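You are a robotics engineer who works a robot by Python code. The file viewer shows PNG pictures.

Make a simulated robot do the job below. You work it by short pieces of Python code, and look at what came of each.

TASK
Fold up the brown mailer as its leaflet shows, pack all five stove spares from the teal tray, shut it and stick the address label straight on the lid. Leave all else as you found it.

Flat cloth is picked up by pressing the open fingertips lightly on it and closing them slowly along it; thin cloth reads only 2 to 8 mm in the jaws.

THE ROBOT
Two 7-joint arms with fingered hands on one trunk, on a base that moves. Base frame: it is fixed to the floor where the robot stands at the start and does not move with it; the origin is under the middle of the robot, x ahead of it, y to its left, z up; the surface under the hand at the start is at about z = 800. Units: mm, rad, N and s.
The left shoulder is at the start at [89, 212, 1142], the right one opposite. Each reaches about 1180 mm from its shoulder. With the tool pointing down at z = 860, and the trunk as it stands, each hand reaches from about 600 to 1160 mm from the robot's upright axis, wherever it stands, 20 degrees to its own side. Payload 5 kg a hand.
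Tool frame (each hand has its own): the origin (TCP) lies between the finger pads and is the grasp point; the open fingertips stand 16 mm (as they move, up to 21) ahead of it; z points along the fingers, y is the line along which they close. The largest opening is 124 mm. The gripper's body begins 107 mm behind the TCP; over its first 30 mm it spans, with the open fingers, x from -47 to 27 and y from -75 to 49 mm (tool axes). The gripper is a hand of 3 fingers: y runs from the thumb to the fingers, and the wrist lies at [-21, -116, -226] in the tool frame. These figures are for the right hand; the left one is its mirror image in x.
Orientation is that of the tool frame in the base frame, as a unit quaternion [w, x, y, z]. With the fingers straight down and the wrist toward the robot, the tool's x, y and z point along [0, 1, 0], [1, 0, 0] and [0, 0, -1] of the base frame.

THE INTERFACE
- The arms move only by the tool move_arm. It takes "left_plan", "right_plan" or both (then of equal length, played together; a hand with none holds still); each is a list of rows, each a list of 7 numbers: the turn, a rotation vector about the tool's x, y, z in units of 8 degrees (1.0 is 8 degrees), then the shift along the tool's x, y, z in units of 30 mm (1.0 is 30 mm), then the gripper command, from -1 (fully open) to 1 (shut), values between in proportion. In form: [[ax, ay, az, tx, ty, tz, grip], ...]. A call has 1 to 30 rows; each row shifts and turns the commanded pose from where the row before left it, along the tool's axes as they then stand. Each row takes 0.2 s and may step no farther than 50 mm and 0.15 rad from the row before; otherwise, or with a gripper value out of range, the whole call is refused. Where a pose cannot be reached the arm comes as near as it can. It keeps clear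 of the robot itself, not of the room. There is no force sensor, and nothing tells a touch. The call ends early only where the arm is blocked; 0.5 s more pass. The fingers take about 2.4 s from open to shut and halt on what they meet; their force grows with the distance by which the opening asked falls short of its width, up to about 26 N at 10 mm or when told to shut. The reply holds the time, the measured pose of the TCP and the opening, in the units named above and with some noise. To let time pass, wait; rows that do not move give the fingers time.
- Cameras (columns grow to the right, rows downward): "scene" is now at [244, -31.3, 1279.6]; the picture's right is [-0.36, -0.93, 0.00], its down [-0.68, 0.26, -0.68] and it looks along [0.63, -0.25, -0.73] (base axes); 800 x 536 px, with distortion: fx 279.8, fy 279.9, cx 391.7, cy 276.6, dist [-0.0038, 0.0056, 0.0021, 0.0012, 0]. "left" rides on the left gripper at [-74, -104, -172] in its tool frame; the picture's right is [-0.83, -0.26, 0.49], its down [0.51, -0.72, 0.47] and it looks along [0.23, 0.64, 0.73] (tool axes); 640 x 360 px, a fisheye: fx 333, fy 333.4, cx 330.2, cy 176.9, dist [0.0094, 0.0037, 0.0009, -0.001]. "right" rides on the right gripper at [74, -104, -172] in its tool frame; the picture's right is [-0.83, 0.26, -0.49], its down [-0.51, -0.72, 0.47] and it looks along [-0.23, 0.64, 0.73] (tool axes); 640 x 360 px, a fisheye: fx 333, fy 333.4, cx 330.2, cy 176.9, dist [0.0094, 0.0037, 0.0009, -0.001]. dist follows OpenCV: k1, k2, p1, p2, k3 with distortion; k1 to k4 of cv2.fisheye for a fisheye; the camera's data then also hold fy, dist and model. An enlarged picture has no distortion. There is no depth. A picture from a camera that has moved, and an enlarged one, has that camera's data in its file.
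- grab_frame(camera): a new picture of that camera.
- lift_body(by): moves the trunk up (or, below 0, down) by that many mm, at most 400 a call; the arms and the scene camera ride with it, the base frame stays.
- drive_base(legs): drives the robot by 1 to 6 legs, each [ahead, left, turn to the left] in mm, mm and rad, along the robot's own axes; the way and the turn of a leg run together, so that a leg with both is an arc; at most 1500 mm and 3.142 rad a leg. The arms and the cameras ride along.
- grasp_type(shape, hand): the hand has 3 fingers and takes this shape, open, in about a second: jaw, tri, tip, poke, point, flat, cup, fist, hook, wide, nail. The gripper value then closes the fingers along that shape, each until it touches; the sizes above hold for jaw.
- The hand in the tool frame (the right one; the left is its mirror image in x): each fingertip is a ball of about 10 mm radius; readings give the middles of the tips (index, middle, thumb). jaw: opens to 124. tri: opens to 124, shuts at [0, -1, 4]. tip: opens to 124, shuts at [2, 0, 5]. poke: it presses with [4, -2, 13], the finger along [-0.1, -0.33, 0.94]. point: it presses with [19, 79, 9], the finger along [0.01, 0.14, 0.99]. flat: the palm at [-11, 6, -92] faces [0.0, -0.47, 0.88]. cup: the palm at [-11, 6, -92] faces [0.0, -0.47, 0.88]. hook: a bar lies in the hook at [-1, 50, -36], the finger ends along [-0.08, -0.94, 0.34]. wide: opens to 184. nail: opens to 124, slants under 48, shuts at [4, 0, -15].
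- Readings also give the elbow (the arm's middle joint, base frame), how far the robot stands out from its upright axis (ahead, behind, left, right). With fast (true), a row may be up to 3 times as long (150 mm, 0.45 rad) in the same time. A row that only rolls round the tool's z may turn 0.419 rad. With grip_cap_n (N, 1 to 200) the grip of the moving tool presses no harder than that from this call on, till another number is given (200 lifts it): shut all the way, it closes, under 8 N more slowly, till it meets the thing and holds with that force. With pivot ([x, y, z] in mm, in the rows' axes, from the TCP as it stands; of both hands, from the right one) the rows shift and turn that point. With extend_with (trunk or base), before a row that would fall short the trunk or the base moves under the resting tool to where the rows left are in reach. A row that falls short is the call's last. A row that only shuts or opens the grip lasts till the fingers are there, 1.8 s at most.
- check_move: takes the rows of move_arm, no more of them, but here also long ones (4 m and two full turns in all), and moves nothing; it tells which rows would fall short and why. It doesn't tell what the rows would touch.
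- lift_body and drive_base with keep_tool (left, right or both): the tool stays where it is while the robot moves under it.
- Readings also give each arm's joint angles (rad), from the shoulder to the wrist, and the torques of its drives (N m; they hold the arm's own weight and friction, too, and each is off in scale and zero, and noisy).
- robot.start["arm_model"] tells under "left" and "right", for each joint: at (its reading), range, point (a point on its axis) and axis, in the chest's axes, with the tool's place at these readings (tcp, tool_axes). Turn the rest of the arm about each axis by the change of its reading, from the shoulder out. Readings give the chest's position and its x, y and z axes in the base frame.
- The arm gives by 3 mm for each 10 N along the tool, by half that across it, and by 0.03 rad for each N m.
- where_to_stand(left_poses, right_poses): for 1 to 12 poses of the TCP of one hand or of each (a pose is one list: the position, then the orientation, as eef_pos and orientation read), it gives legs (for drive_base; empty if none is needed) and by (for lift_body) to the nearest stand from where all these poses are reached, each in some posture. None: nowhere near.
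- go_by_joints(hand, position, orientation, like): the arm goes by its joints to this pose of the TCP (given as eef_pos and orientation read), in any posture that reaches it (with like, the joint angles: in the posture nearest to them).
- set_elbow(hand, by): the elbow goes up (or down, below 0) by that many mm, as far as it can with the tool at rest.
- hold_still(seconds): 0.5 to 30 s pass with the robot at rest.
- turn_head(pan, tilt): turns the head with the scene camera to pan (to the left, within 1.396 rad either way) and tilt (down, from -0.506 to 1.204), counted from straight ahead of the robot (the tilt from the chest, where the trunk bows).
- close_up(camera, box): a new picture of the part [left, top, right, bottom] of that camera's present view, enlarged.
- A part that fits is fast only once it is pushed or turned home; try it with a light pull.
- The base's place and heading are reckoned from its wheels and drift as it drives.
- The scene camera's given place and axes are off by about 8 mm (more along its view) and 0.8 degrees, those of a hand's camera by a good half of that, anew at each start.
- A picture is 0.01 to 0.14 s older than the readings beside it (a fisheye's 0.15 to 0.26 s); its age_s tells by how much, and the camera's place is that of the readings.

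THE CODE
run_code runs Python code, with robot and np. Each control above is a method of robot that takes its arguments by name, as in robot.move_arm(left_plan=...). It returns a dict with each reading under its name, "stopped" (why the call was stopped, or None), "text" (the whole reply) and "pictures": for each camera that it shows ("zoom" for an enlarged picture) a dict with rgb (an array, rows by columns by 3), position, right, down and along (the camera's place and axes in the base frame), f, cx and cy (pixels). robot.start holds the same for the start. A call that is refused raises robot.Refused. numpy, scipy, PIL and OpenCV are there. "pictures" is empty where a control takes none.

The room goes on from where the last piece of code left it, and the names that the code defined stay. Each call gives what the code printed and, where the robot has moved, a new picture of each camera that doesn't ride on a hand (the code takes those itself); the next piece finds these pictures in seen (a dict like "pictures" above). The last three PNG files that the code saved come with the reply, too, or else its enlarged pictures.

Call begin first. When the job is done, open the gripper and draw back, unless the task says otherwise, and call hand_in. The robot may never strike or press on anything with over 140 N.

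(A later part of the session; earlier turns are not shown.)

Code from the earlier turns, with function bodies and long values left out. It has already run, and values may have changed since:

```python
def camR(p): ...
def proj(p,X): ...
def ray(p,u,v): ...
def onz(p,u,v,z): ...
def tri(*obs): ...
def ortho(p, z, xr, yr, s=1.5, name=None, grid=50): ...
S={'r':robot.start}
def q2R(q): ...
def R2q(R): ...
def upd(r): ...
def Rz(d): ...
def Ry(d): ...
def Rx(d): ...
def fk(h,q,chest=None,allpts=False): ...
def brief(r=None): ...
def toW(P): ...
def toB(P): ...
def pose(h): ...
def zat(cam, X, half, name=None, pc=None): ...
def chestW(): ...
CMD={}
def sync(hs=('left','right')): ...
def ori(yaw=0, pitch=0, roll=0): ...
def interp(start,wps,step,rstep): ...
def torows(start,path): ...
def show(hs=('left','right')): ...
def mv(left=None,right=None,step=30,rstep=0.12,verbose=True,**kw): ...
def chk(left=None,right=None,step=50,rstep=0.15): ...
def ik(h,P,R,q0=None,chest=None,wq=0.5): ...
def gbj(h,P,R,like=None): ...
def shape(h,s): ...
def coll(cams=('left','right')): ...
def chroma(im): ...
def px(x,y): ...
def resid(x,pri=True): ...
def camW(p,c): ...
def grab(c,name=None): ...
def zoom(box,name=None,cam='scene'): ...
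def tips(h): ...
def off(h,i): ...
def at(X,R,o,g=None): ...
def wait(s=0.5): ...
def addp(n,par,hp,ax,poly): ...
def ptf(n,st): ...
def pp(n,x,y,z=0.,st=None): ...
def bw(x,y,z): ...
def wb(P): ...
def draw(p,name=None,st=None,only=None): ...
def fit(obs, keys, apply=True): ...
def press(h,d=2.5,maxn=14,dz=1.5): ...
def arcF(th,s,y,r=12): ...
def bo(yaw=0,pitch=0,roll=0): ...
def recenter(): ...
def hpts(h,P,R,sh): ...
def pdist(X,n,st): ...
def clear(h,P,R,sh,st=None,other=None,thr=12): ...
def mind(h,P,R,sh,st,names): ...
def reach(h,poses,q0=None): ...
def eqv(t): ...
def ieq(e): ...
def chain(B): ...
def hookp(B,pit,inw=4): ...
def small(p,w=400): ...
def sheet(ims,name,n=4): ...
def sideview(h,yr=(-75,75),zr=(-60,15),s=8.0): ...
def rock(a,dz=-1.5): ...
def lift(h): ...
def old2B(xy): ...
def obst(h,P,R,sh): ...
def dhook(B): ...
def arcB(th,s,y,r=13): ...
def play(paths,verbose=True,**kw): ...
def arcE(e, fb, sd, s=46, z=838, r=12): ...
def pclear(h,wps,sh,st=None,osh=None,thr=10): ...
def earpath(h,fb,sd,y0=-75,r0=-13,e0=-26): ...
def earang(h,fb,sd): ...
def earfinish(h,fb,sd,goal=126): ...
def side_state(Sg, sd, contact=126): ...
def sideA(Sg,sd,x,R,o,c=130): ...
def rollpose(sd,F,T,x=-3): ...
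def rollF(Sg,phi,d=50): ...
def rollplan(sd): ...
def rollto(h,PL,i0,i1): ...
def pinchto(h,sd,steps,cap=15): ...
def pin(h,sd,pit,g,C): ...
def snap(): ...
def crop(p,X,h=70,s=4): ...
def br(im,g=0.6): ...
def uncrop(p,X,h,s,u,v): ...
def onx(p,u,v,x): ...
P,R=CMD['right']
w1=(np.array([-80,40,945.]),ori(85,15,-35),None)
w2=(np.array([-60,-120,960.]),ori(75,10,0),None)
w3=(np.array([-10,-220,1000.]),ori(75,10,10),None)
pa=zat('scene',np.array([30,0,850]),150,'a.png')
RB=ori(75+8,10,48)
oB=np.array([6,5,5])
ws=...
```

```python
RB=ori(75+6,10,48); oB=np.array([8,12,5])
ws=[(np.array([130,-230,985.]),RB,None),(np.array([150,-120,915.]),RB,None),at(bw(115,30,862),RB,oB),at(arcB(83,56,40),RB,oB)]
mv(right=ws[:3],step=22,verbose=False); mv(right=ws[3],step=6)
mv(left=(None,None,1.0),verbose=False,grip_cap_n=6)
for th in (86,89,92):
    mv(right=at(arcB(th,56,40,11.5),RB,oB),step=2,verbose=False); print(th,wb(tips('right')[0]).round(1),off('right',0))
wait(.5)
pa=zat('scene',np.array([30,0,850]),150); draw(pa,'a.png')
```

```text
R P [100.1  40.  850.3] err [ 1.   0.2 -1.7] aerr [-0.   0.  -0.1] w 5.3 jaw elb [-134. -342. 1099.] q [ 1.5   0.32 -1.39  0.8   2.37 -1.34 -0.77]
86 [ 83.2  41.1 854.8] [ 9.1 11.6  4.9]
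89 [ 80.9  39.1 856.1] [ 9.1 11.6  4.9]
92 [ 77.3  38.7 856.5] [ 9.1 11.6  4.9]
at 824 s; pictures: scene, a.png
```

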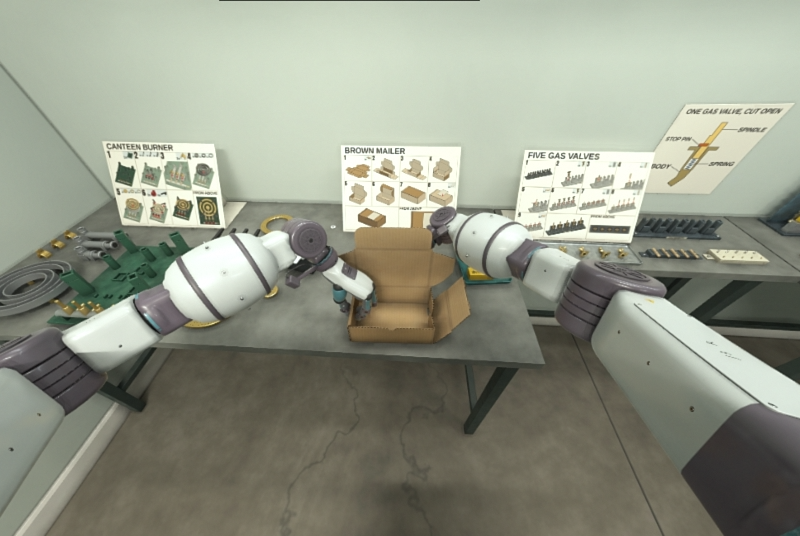

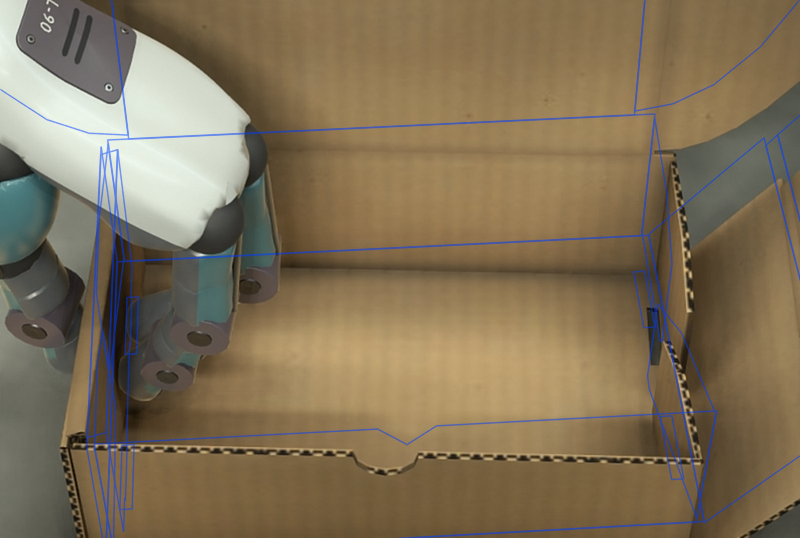

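```python
fit([(pa,699,461,'F',-136,-105.5),(pa,72,449,'F',-136,105.5),(pa,675,154,'B',136,-105.5),(pa,648,309,'base',49,-99.5),(pa,649,365,'base',21,-99.5)],['x','y','yaw','F','B'])
print(wb(tips('right')[0]))
mv(left=(None,None,1.0),verbose=False,grip_cap_n=25); wait(1.5)
print(tips('left').round(1),S['r']['left_gripper_width'],off('right',0))
pa=zat('scene',np.array([30,0,850]),150); draw(pa,'a.png')
```

```text
{'x': 3.3, 'y': 2.0, 'yaw': 2.8, 'F': 89.7, 'B': 88.0} res [1.04 0.62 0.23 0.87 0.52]
[ 83.04  44.69 856.37]
[[ -8.5  94.1 828.4]
 [ 16.4  94.4 827.1]
 [ -0.1 118.7 831.3]] 7.1 [ 9.1 11.6  4.9]
at 826 s; pictures: scene, a.png
```

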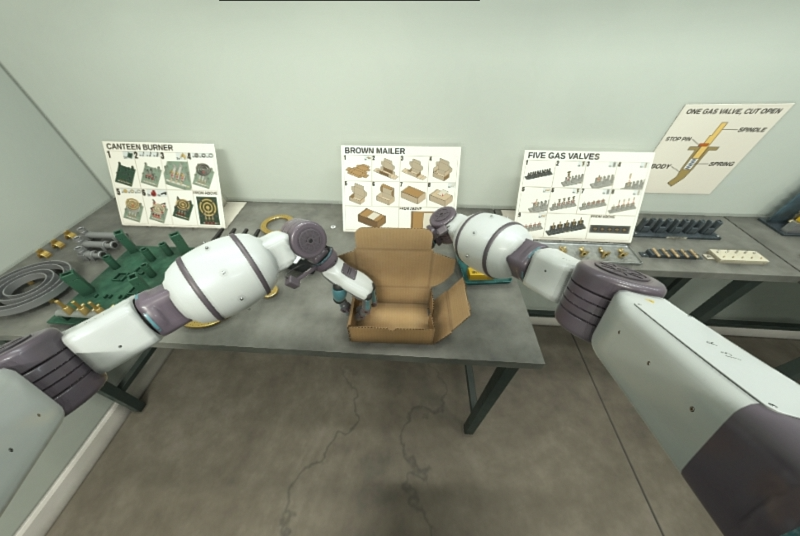

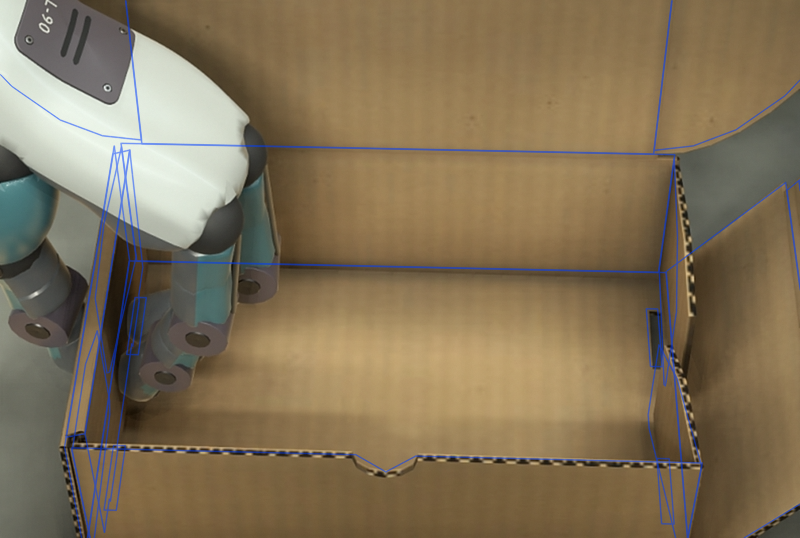

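```python
P,R=CMD['right']; mv(right=(P+[-4,0,0],R),step=1.5,verbose=False); wait(.5)
pa=zat('scene',np.array([30,0,850]),150); draw(pa,'b.png')
mv(right=[at(bw(115,30,862),RB,oB),(np.array([150,-120,915.]),RB,None),(np.array([130,-230,985.]),RB,None),(np.array([-10,-220,1000.]),ori(75,10,10),None)],step=25,verbose=False); wait(.5)
pa=zat('scene',np.array([30,0,850]),150); draw(pa,'a.png')
pc=zat('right',bw(0,103,840),80,'c.png')
```

```text
at 833 s; pictures: scene, b.png, a.png, c.png
```

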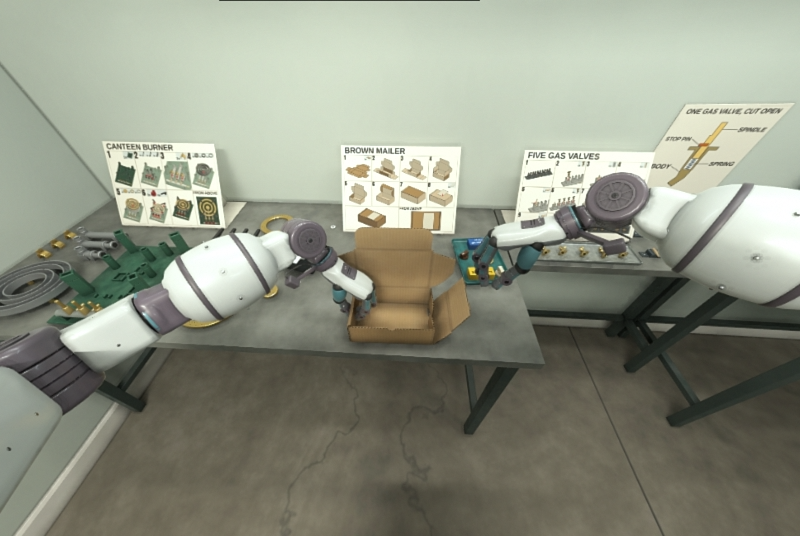

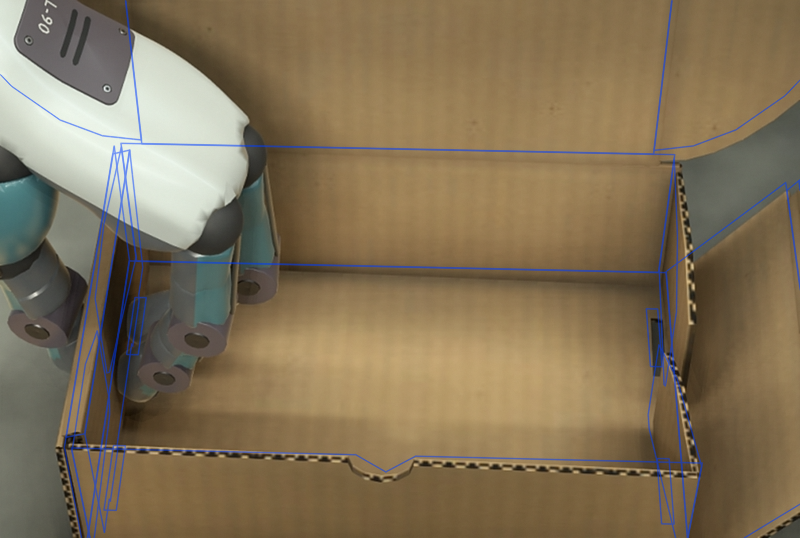

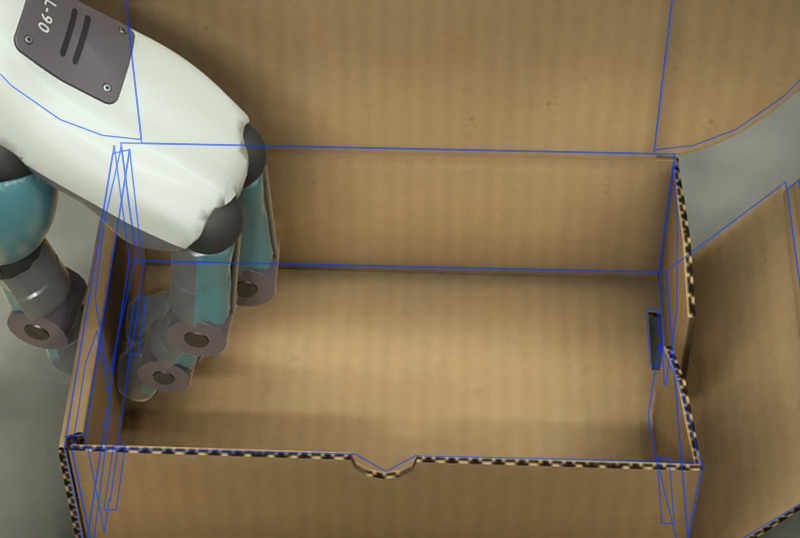

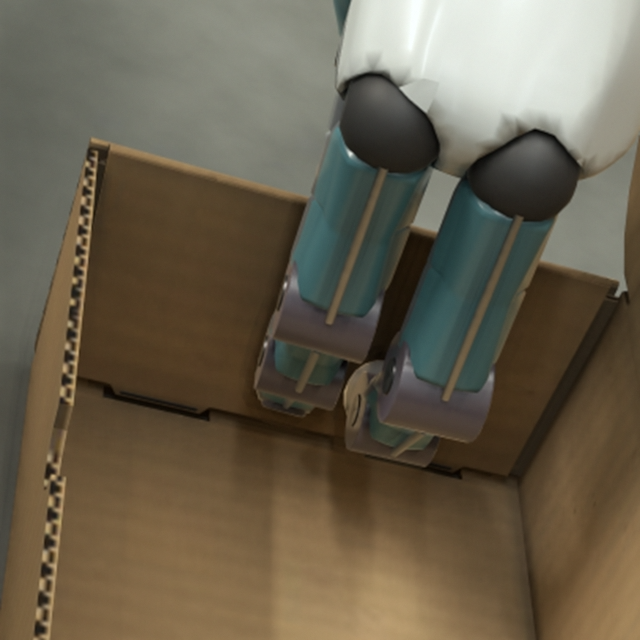

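```python
ims=[]; PP=[]
def snap():
    a=zat('right',bw(-45,101,803),15); b=zat('scene',bw(-66,103,874),12); PP.append((a,b))
    ims.append(np.vstack([br(crop(a,bw(-38,101,804),80,2)),br(crop(b,bw(-66,103,874),80,2))]))
snap()
for i in range(6):
    P,R=CMD['left']; mv(left=(P-[0,0,3],R),step=1.5,verbose=False)
    e=pose('left')[0]-CMD['left'][0]
    print(CMD['left'][0].round(1),e.round(1),tips('left').round(1).tolist(), S['r']['left_gripper_width'])
    if i%2: snap()
    if e[2]>12 or tips('left')[:,2].min()<816: snap(); break
sheet(ims,'a.png',4)
```

```text
[  1.6 106.6 832. ] [-1.6 -1.2  1.5] [[-9.3, 93.7, 828.1], [16.1, 93.4, 828.9], [-1.4, 117.1, 831.5]] 6.6
[  1.6 106.6 829. ] [-1.6 -1.3  4.2] [[-9.3, 93.6, 827.8], [16.1, 93.3, 828.6], [-1.4, 117.0, 831.2]] 6.6
[  1.6 106.6 826. ] [-1.3  0.9  6.9] [[-9.0, 95.8, 827.6], [16.4, 95.5, 828.3], [-0.8, 120.2, 831.1]] 6.9
[  1.6 106.6 823. ] [-1.3  0.8  9.4] [[-8.9, 95.7, 827.0], [16.5, 95.4, 827.8], [0.7, 119.6, 830.4]] 6.9
[  1.6 106.6 820. ] [-2.1 -0.2 12.2] [[-9.6, 95.7, 826.6], [15.2, 95.6, 826.7], [-0.1, 118.6, 830.2]] 7.2
at 836 s; pictures: scene, a.png
```

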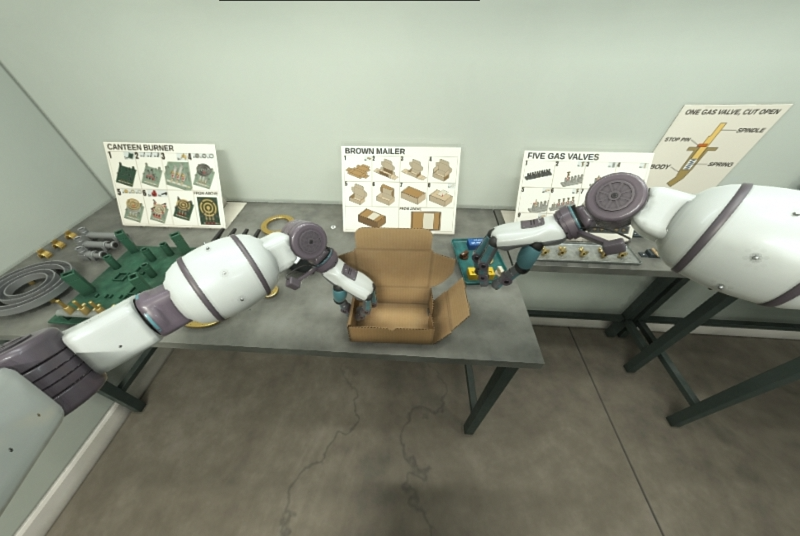

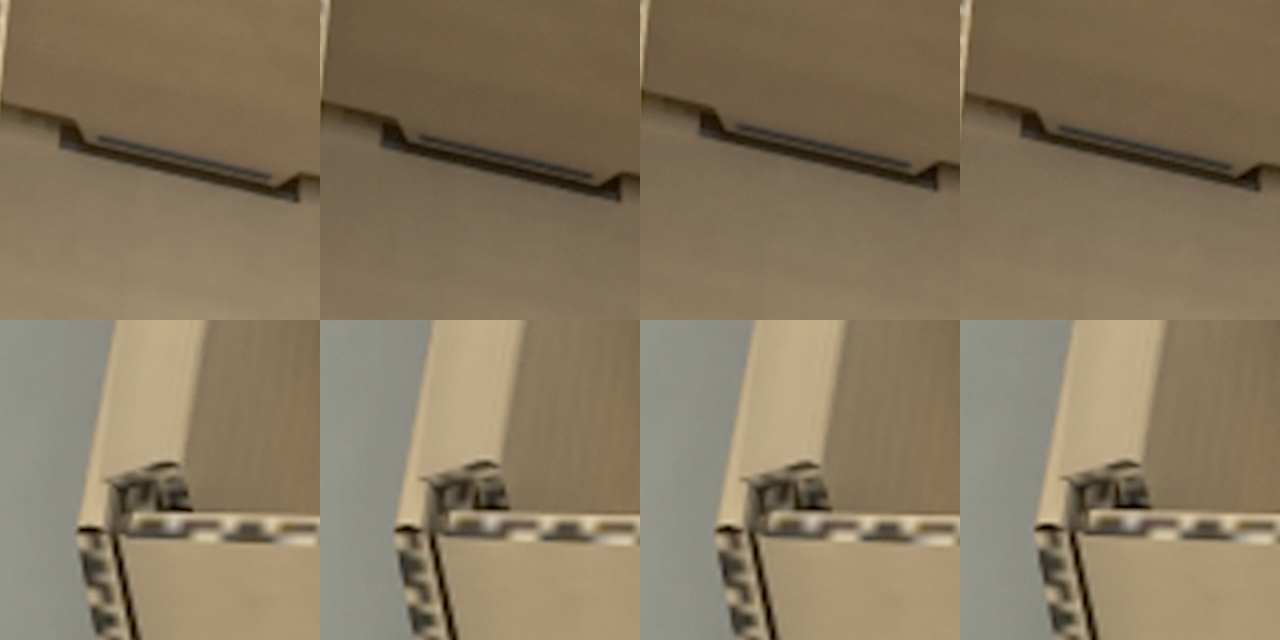

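```python
ims=[]; PP=[]
for cap in (20,16,12,8):
    mv(left=(None,None,1.0),verbose=False,grip_cap_n=cap); wait(.8)
    e=pose('left')[0]-CMD['left'][0]
    print(cap,e.round(1),tips('left').round(1).tolist(), S['r']['left_gripper_width'])
    snap()
sheet(ims,'a.png',4)
```

```text
20 [-2.  -1.4 10.2] [[-9.3, 94.4, 826.0], [15.4, 94.3, 825.4], [-1.1, 118.6, 828.2]] 7.1
16 [-2.9 -0.7  9.5] [[-9.9, 95.2, 825.1], [14.7, 96.0, 825.2], [-1.9, 119.4, 827.5]] 8.3
12 [-2.2 -1.2  5.3] [[-7.7, 94.0, 820.0], [14.6, 94.1, 820.8], [-1.2, 118.9, 823.3]] 7.2
8 [-2.  -0.9  2.9] [[-8.5, 93.8, 817.3], [14.4, 94.4, 817.8], [-1.2, 119.1, 821.2]] 7.5
at 842 s; pictures: scene, a.png
```

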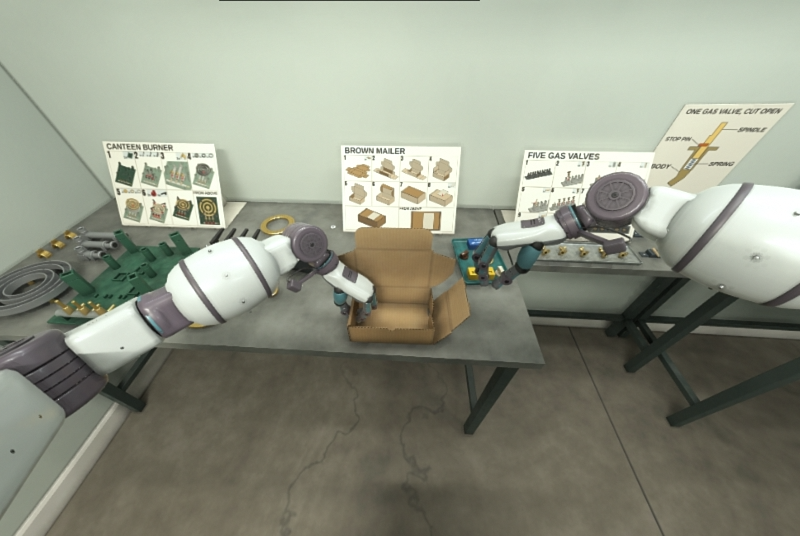

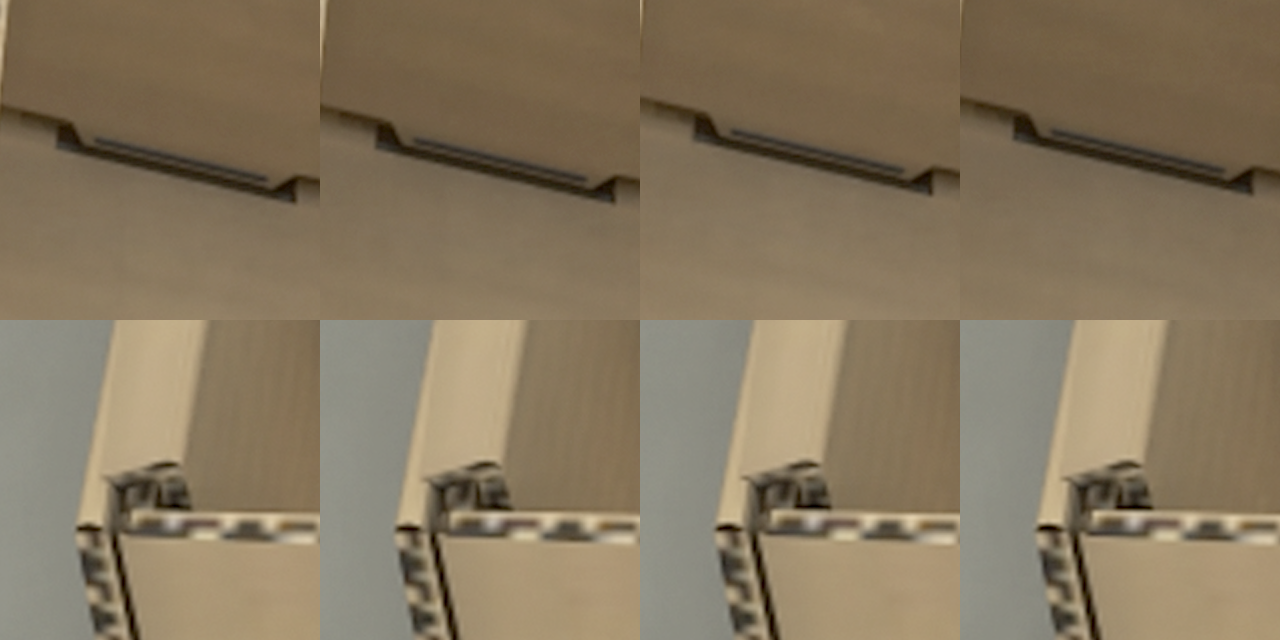

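```python
ims=[]; PP=[]
for wc in (6,9.2,12.4):
    mv(left=(None,None,1-wc/62),verbose=False,grip_cap_n=10); wait(.8)
    e=pose('left')[0]-CMD['left'][0]
    print(wc,e.round(1),tips('left').round(1).tolist(), S['r']['left_gripper_width'])
    snap()
sheet(ims,'a.png',4)
```

```text
6 [-2.2 -1.1  0.8] [[-8.9, 93.7, 815.2], [14.3, 93.0, 815.4], [-1.0, 118.9, 818.0]] 6.5
9.2 [-2.  -0.8  0.1] [[-7.6, 92.7, 813.0], [15.2, 93.4, 814.4], [-0.7, 121.3, 818.0]] 7.6
12.4 [-2.3  0.2  0.6] [[-8.7, 89.5, 815.5], [14.9, 92.4, 814.5], [-1.5, 123.9, 819.3]] 12.1
at 846 s; pictures: scene, a.png
```

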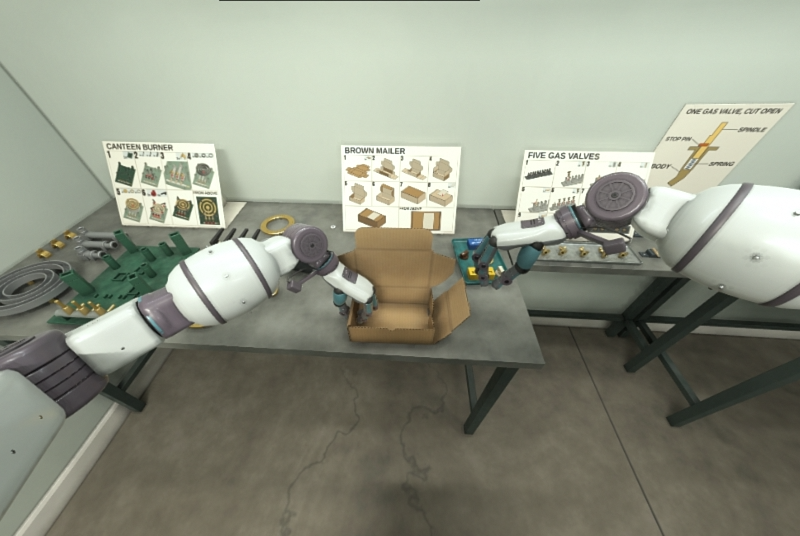

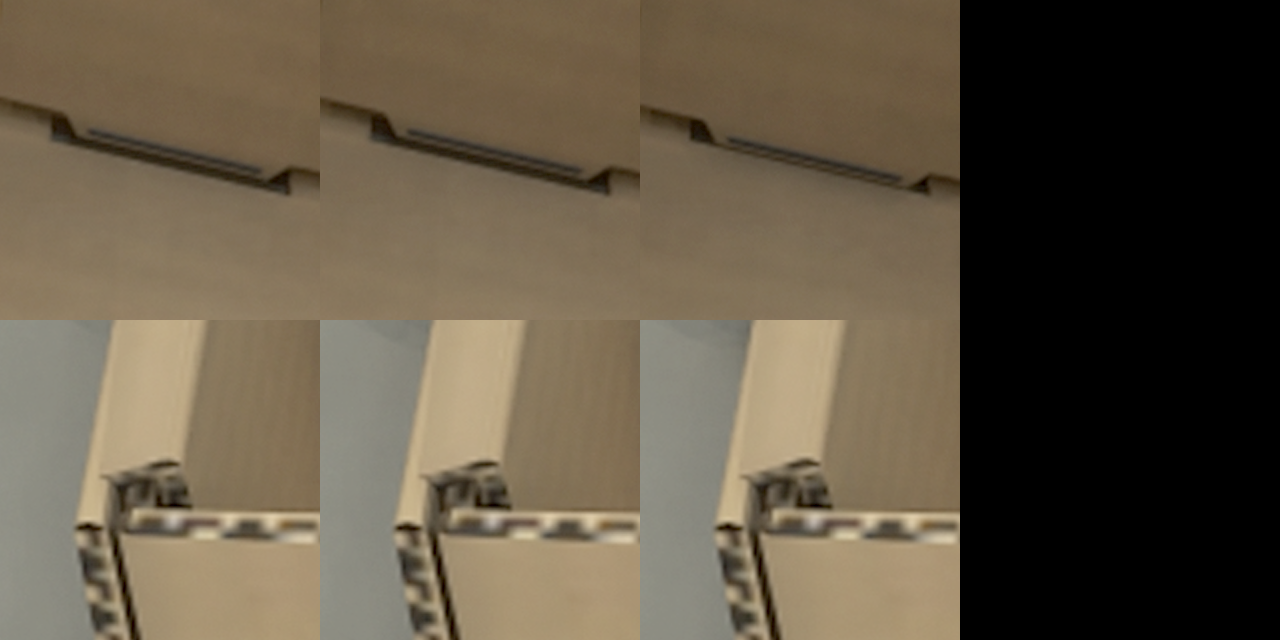

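```python
ims=ims[-1:]
for wc in (15.6,19,24):
    mv(left=(None,None,1-wc/62),verbose=False,grip_cap_n=10); wait(.8)
    e=pose('left')[0]-CMD['left'][0]
    print(wc,e.round(1),tips('left').round(1).tolist(), S['r']['left_gripper_width'])
    snap()
sheet(ims,'a.png',4)
```

```text
15.6 [-2.3  0.2  1.1] [[-9.7, 88.9, 813.9], [14.4, 90.8, 814.2], [-1.0, 124.2, 819.4]] 13.6
19 [-0.9 -1.   0.7] [[-6.9, 85.9, 813.3], [17.2, 86.8, 813.7], [0.1, 127.4, 819.0]] 19.5
24 [-3.1 -0.2  1.6] [[-8.9, 84.2, 814.1], [15.7, 84.1, 813.8], [-2.3, 128.2, 820.0]] 23.1
at 851 s; pictures: scene, a.png
```

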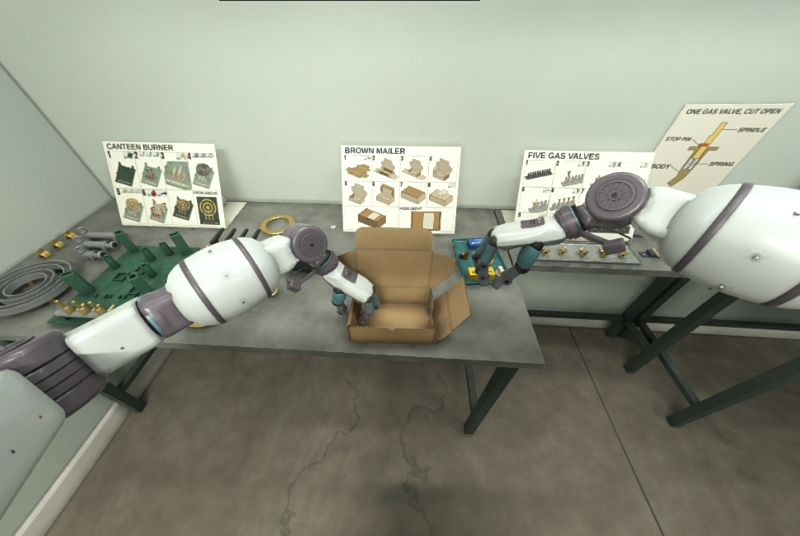

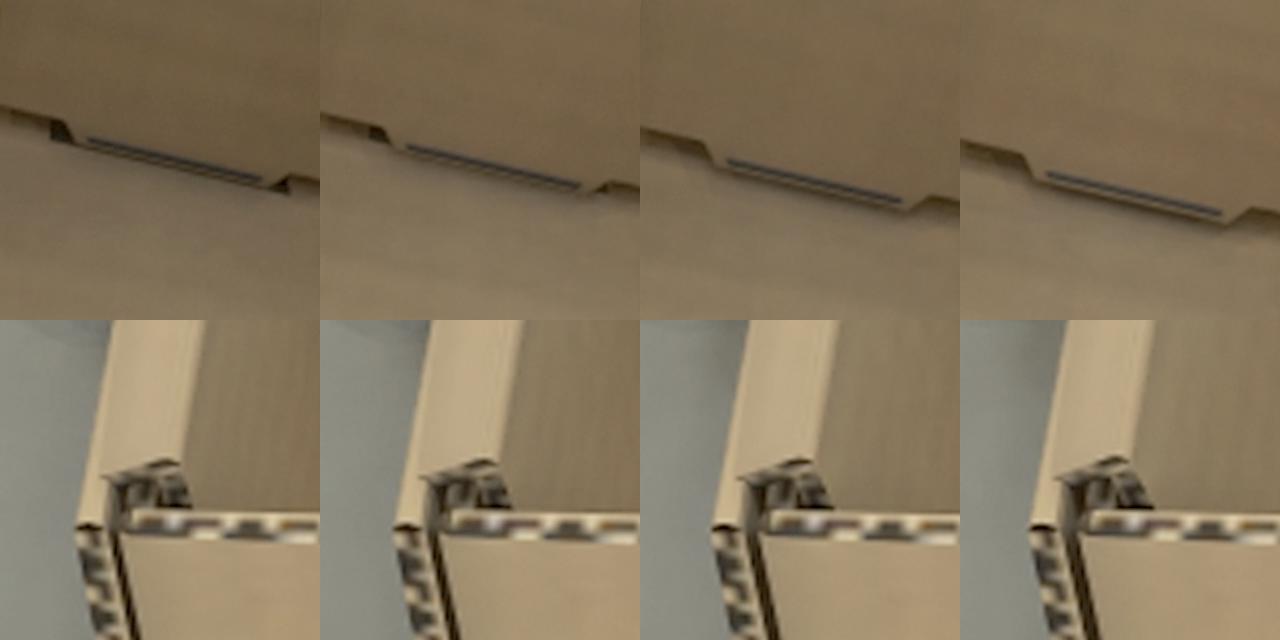

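```python
pa=zat('scene',np.array([30,0,850]),150)
Rh=ori(82+2,0,0)
ws=[(np.array([-20,-100,960.]),ori(80,5,0),0.4),(np.array([-8,-35,900.]),Rh,0.4),(np.array([-8,-30,820.]),Rh,0.4)]
pclear('right',ws,0.4,osh=0.6)
draw(pa,'a.png')
```

```text
base/i2:2@[ -8. -30. 820.] | table/i2:5@[ -8. -30. 820.] | other:m0/m0:5@[ -8. -30. 820.]
at 851 s; pictures: a.png
```

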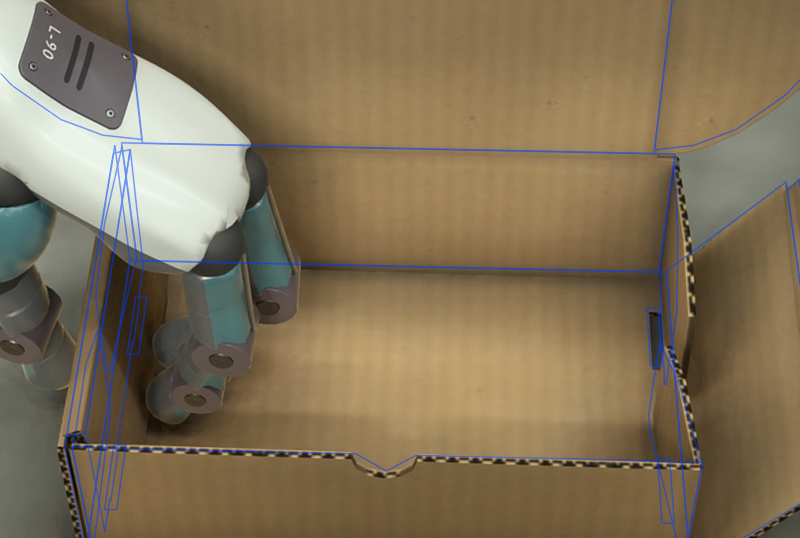

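```python
Rh=ori(84,3,0)
ws=[(np.array([-20,-100,960.]),ori(80,5,0),0.8),(np.array([-12,-33,900.]),Rh,0.8),(np.array([-12,-33,820.]),Rh,0.8)]
m=pclear('right',ws,0.8,osh=0.6,thr=15)
mv(right=ws[:2],step=25,verbose=False); mv(right=ws[2],step=12); press('right',4)
P,R=CMD['left']
mv(left=(P+[0,0,8],R,1-19/62),step=2,verbose=False)
mv(left=(P+[24,1.0,8],R),step=3)
print(tips('left').round(1))
pa=zat('scene',np.array([30,0,850]),150); draw(pa,'a.png')
```

```text
base/i2:3@[-12. -33. 820.] | table/i2:5@[-12. -33. 820.] | eFr/t0:11@[-12. -33. 820.] | other:m0/m0:18@[-12. -33. 873.]
R P [-11.2 -33.  819.8] err [ 0.8 -0.  -0.2] aerr [ 0.1 -0.2  0. ] w 13.8 jaw elb [-211. -540. 1141.] q [ 1.51  0.78 -1.54  1.81  1.5  -0.72 -0.48]
press right cmd [-12.  -33.  815.5] e 5.0 tips [[-18.9, -15.0, 815.3], [5.8, -17.4, 816.6], [-13.9, -49.1, 814.4]]
L P [ 22.8 107.2 827.5] err [-2.7 -0.4 -0.5] aerr [ 0.1 -0.1  0.1] w 17.3 jaw elb [-310.  468. 1069.] q [ 1.3   0.69 -1.12  1.62  1.49 -1.24 -0.9 ]
[[ 15.5  88.3 820.6]
 [ 37.9  89.2 821.1]
 [ 22.8 127.2 825.8]]
at 861 s; pictures: scene, a.png
```

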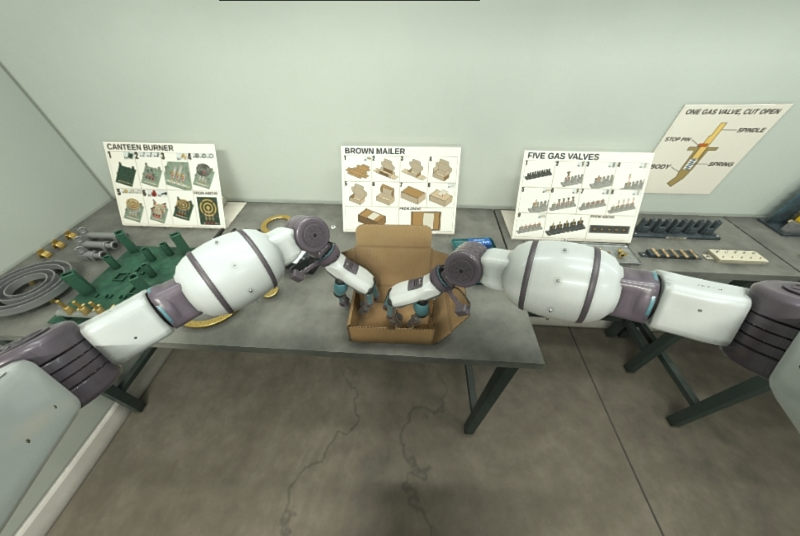

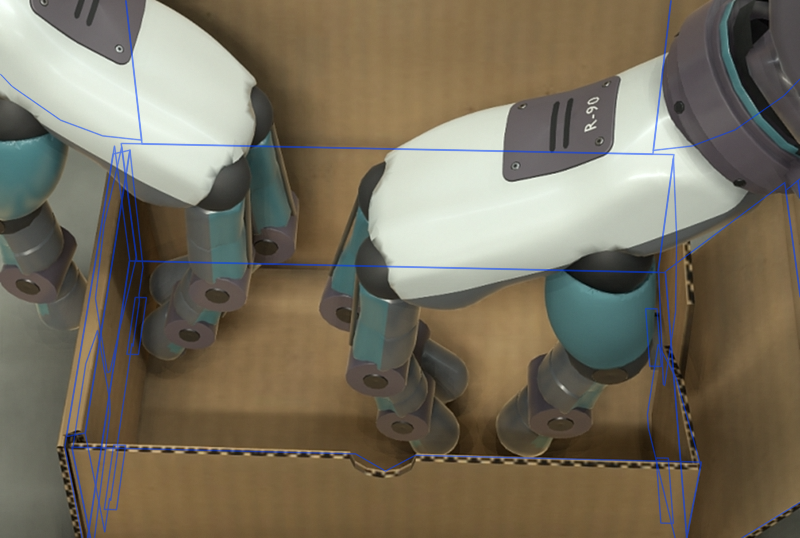

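```python
P,R=CMD['left']
mv(left=(P+[-4,0,-1],R,1-9/62),step=2,verbose=False); wait(.6)
mv(right=[(np.array([-12,-33,905.]),Rh,None),(np.array([-20,-150,985.]),ori(75,10,5),0.92)],step=20,verbose=False); wait(.5)
print(tips('left').round(1),S['r']['left_gripper_width'])
pa=zat('scene',np.array([30,0,850]),150); draw(pa,'a.png')
ims=[]; snap(); sheet(ims,'b.png',1)
pc=zat('left',bw(-60,105,860),40,'c.png')
```

```text
[[ 11.5  94.3 820.7]
 [ 37.1  94.8 820.2]
 [ 20.2 122.9 825.1]] 7.5
at 867 s; pictures: scene, a.png, b.png, c.png
```

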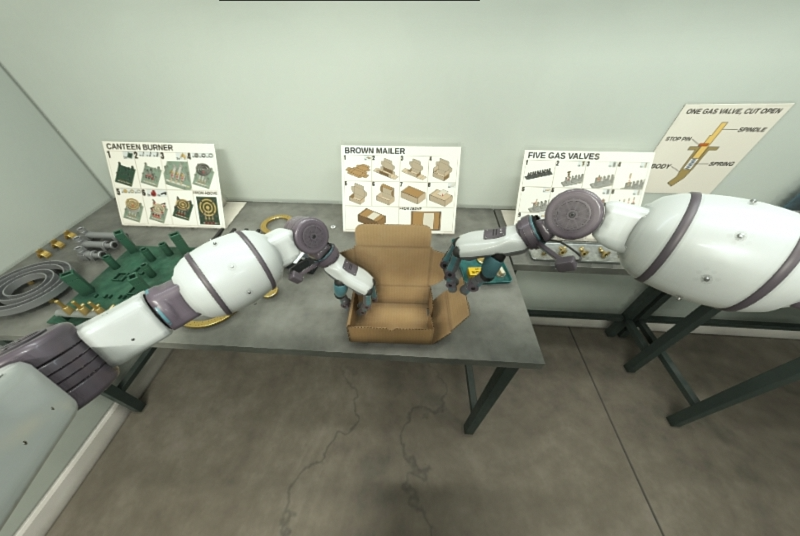

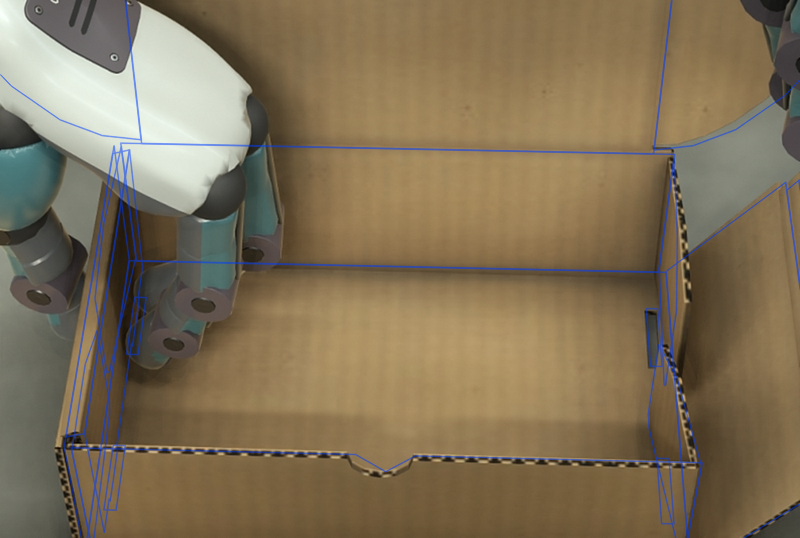

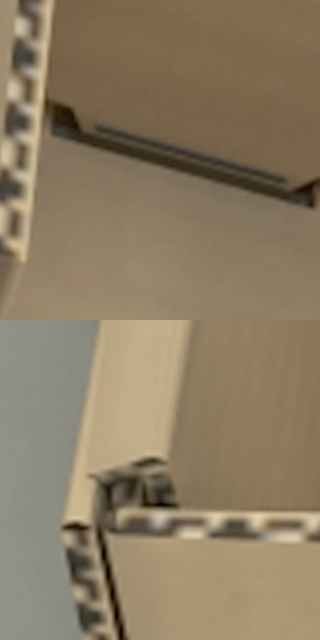

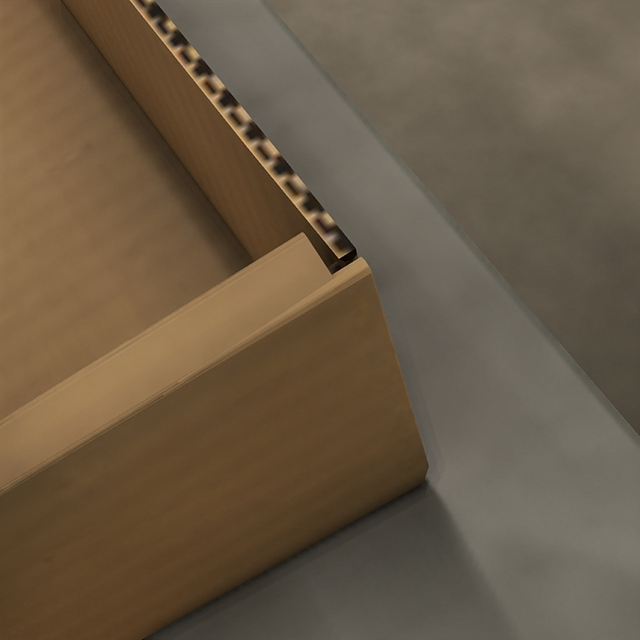

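```python
b=PP[-1][1]
u,v=uncrop(b,bw(-66,103,874),80,2,163,457-320)
Rc,_=tri((b,u,v),(pc,303,232)); print(Rc,_)
fit([(pa,696,464,'F',-136,-105.5),(pa,68,448,'F',-136,105.5),(pa,671,150,'B',136,-105.5),(pa,645,311,'base',49,-99.5),(pa,646,367,'base',21,-99.5)],['x','y','yaw','F','B'])
print(wb(Rc))
R=ori(86,10,-28); o=np.array([8.4,11.9,5.3])
X=Rc+[17,1.3,0]
w1=at([-85,60,940],R,o); w2=at(X+[-5,-3,30],R,o); w3=at(X+[0,0,13],R,o); w4=at(X+[0,0,4],R,o)
pclear('right',[w1,w2,w3,w4],'shut',osh='shut')
```

```text
[-67.7  101.65 876.28] [0.7 0.7]
{'x': 2.5, 'y': 3.1, 'yaw': 2.6, 'F': 89.9, 'B': 85.3} res [0.56 0.52 0.12 0.73 0.57]
[-65.61 101.65 876.28]
Il/i2:-3@[-46.  90. 887.] | Ul/i2:-3@[-46.  90. 887.] | Sl/i2:4@[-46.  90. 887.] | eFl/i2:5@[-46.  90. 887.] | F/i1:8@[-46.  90. 887.] | other:i0/m2:18@[-46.  90. 887.] | table/i2:69@[-46.  90. 887.]
at 867 s; pictures: none, as the robot has not moved
```

```python
X=Rc+[17,0.3,0]
w2=at(X+[-5,-3,30],R,o); w3=at(X+[0,0,15],R,o)
mv(right=[w1,w2],step=20,verbose=False); mv(right=w3,step=5); wait(.5)
print(tips('right')[0]-X, S['r']['left_gripper_width'])
ims=[]; PP=[]
def snap2():
    a=zat('right',Rc,15); b=zat('left',Rc,15); PP.append((a,b))
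    ims.append(np.vstack([br(crop(a,Rc,160,1)),br(crop(b,Rc,160,1))]))
snap2()
for i in range(9):
    P,R_=CMD['right']; mv(right=(P-[0,0,2.2],R_),verbose=False)
    e=pose('right')[0]-CMD['right'][0]
    print(e.round(1),(tips('right')[0]-X).round(1),off('right',0), S['r']['left_gripper_width'])
    if i in(3,5) or e[2]>7: snap2()
    if e[2]>7: break
sheet(ims,'a.png',4)
```

```text
R P [-45.5  87.3 896.5] err [ 0.1 -1.6 -1.5] aerr [-0.1  0.1 -0.3] w 5.0 jaw elb [-198. -496. 1101.] q [ 1.44  0.67 -1.48  2.1   0.62 -0.75 -0.  ]
[ 0.03 -1.62 13.01] 8.1
[ 0.6 -0.3 -1.6] [ 0.4 -0.1 10.6] [ 8.9 12.   5.7] 8.1
[0.  0.1 0.7] [-0.2  0.3 10.7] [ 8.9 12.   5.7] 8.1
[ 0.  -0.4  0.8] [ 0.4 -0.3  9.5] [ 8.  12.   5.2] 8.1
[-0.2  1.4  0.8] [0.2 1.5 7.4] [ 8.  12.   5.2] 8.1
[-0.3  1.8  3.5] [-0.5  1.6  8.6] [ 8.1 11.8  4.3] 8.1
[-0.7  2.1  6.1] [-0.5  1.2  8.4] [ 8.  10.9  4.9] 8.1
[-0.7  2.4  8.4] [-0.5  1.5  8.5] [ 8.  10.9  4.9] 8.1
at 876 s; pictures: scene, a.png
```

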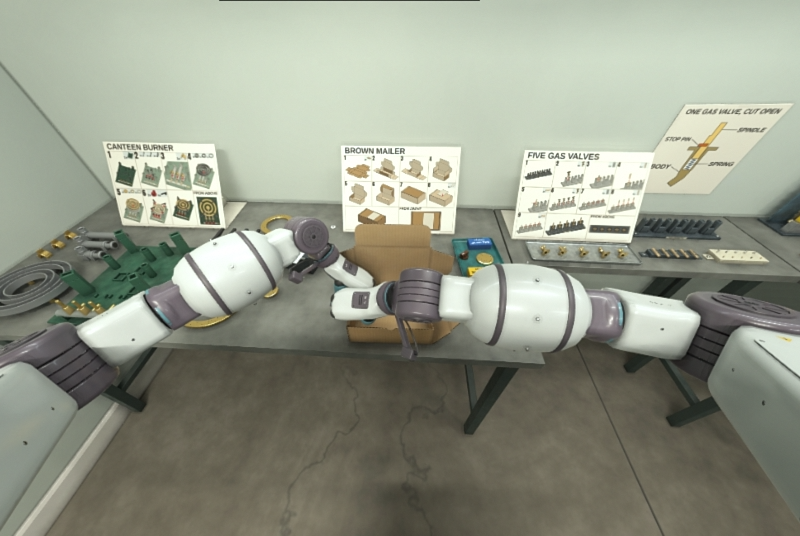

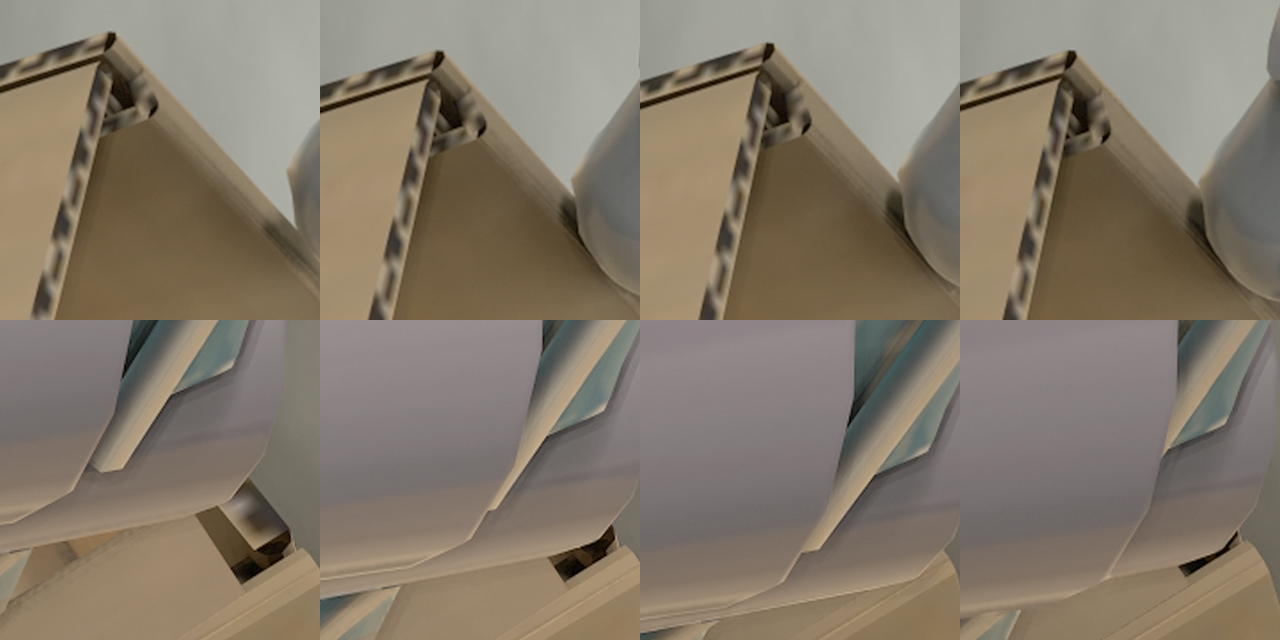

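```python
ims=ims[-1:]
def snap2():
    a=zat('right',Rc,15); b=zat('right',bw(20,100,810),30); PP.append((a,b))
    ims.append(np.vstack([br(crop(a,Rc,160,1)),br(b['rgb'][::2,::2])]))
for wc in (12.4,16,22):
    mv(left=(None,None,1-wc/62),verbose=False); wait(.8)
    e=pose('right')[0]-CMD['right'][0]
    print(wc,e.round(1),(tips('right')[0]-X).round(1),tips('left').round(1).tolist(), S['r']['left_gripper_width'])
    snap2()
sheet(ims,'a.png',4)
```

```text
12.4 [-1.7  1.9  8.3] [-2.1  1.7  8.2] [[13.3, 92.2, 820.9], [37.4, 92.7, 820.5], [21.8, 124.4, 825.1]] 11.7
16 [-1.7  2.   8.6] [-2.1  1.8  8.5] [[12.9, 90.5, 820.5], [37.1, 90.9, 820.1], [20.0, 128.1, 824.9]] 14.6
22 [-0.8  2.4  7.9] [-1.1  2.7  8.4] [[13.1, 89.2, 820.4], [36.7, 88.7, 820.3], [20.1, 131.0, 825.1]] 20.2
at 880 s; pictures: scene, a.png
```

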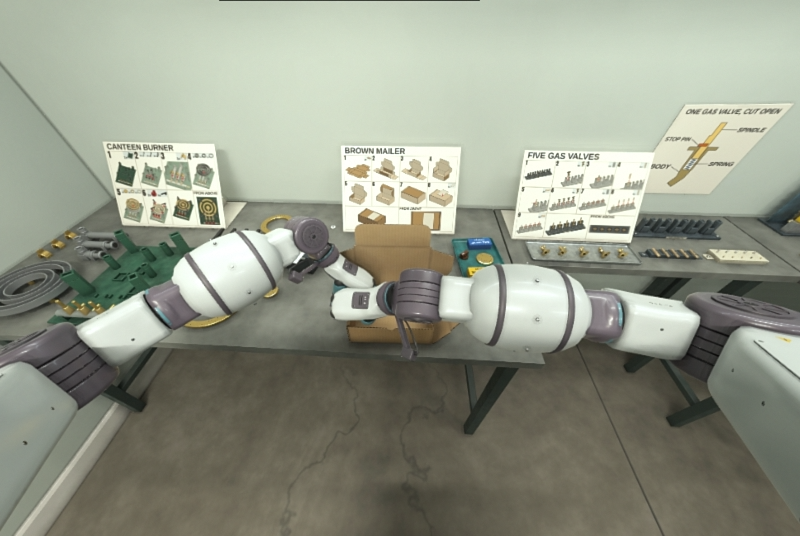

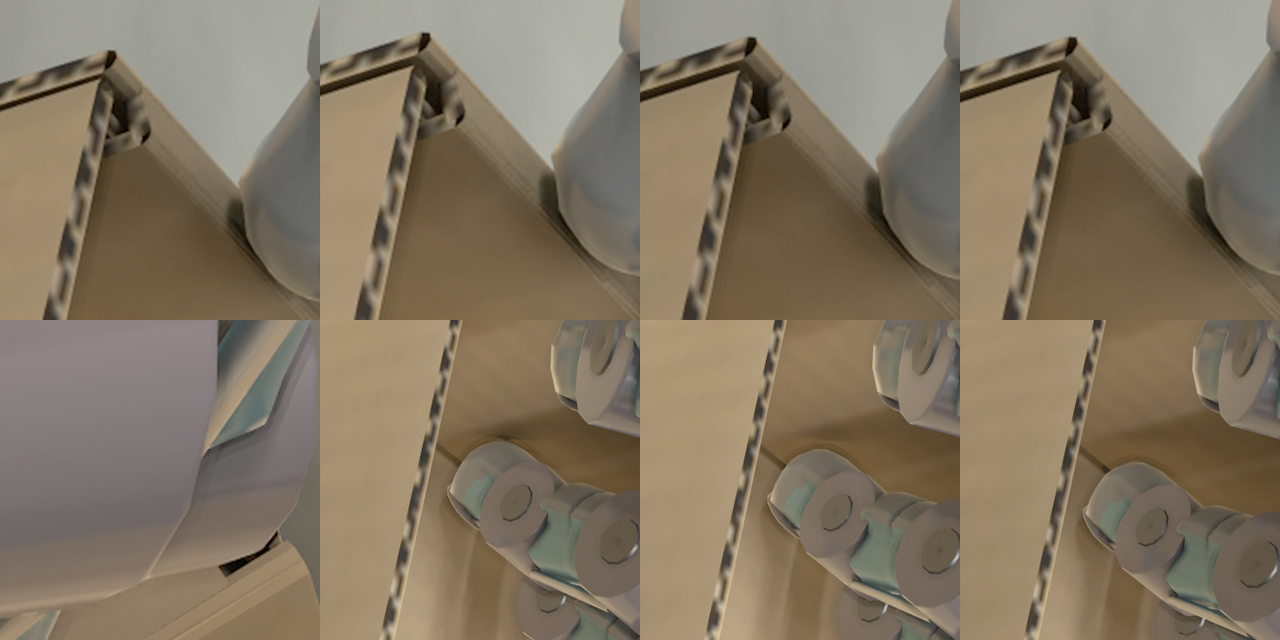

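```python
ims=[]
a0=PP[-3][1]; a1=PP[-1][1]
mv(left=(None,None,1-32/62),verbose=False); wait(.8)
a2=zat('right',bw(20,100,810),30)
sheet([br(crop(p,bw(10,100,806),110,2)) for p in(a0,a1,a2)],'a.png',3)
print(tips('left').round(1))
```

```text
[[ 13.   83.5 820.2]
 [ 37.3  83.1 819.4]
 [ 22.  135.3 825.7]]
at 882 s; pictures: scene, a.png
```

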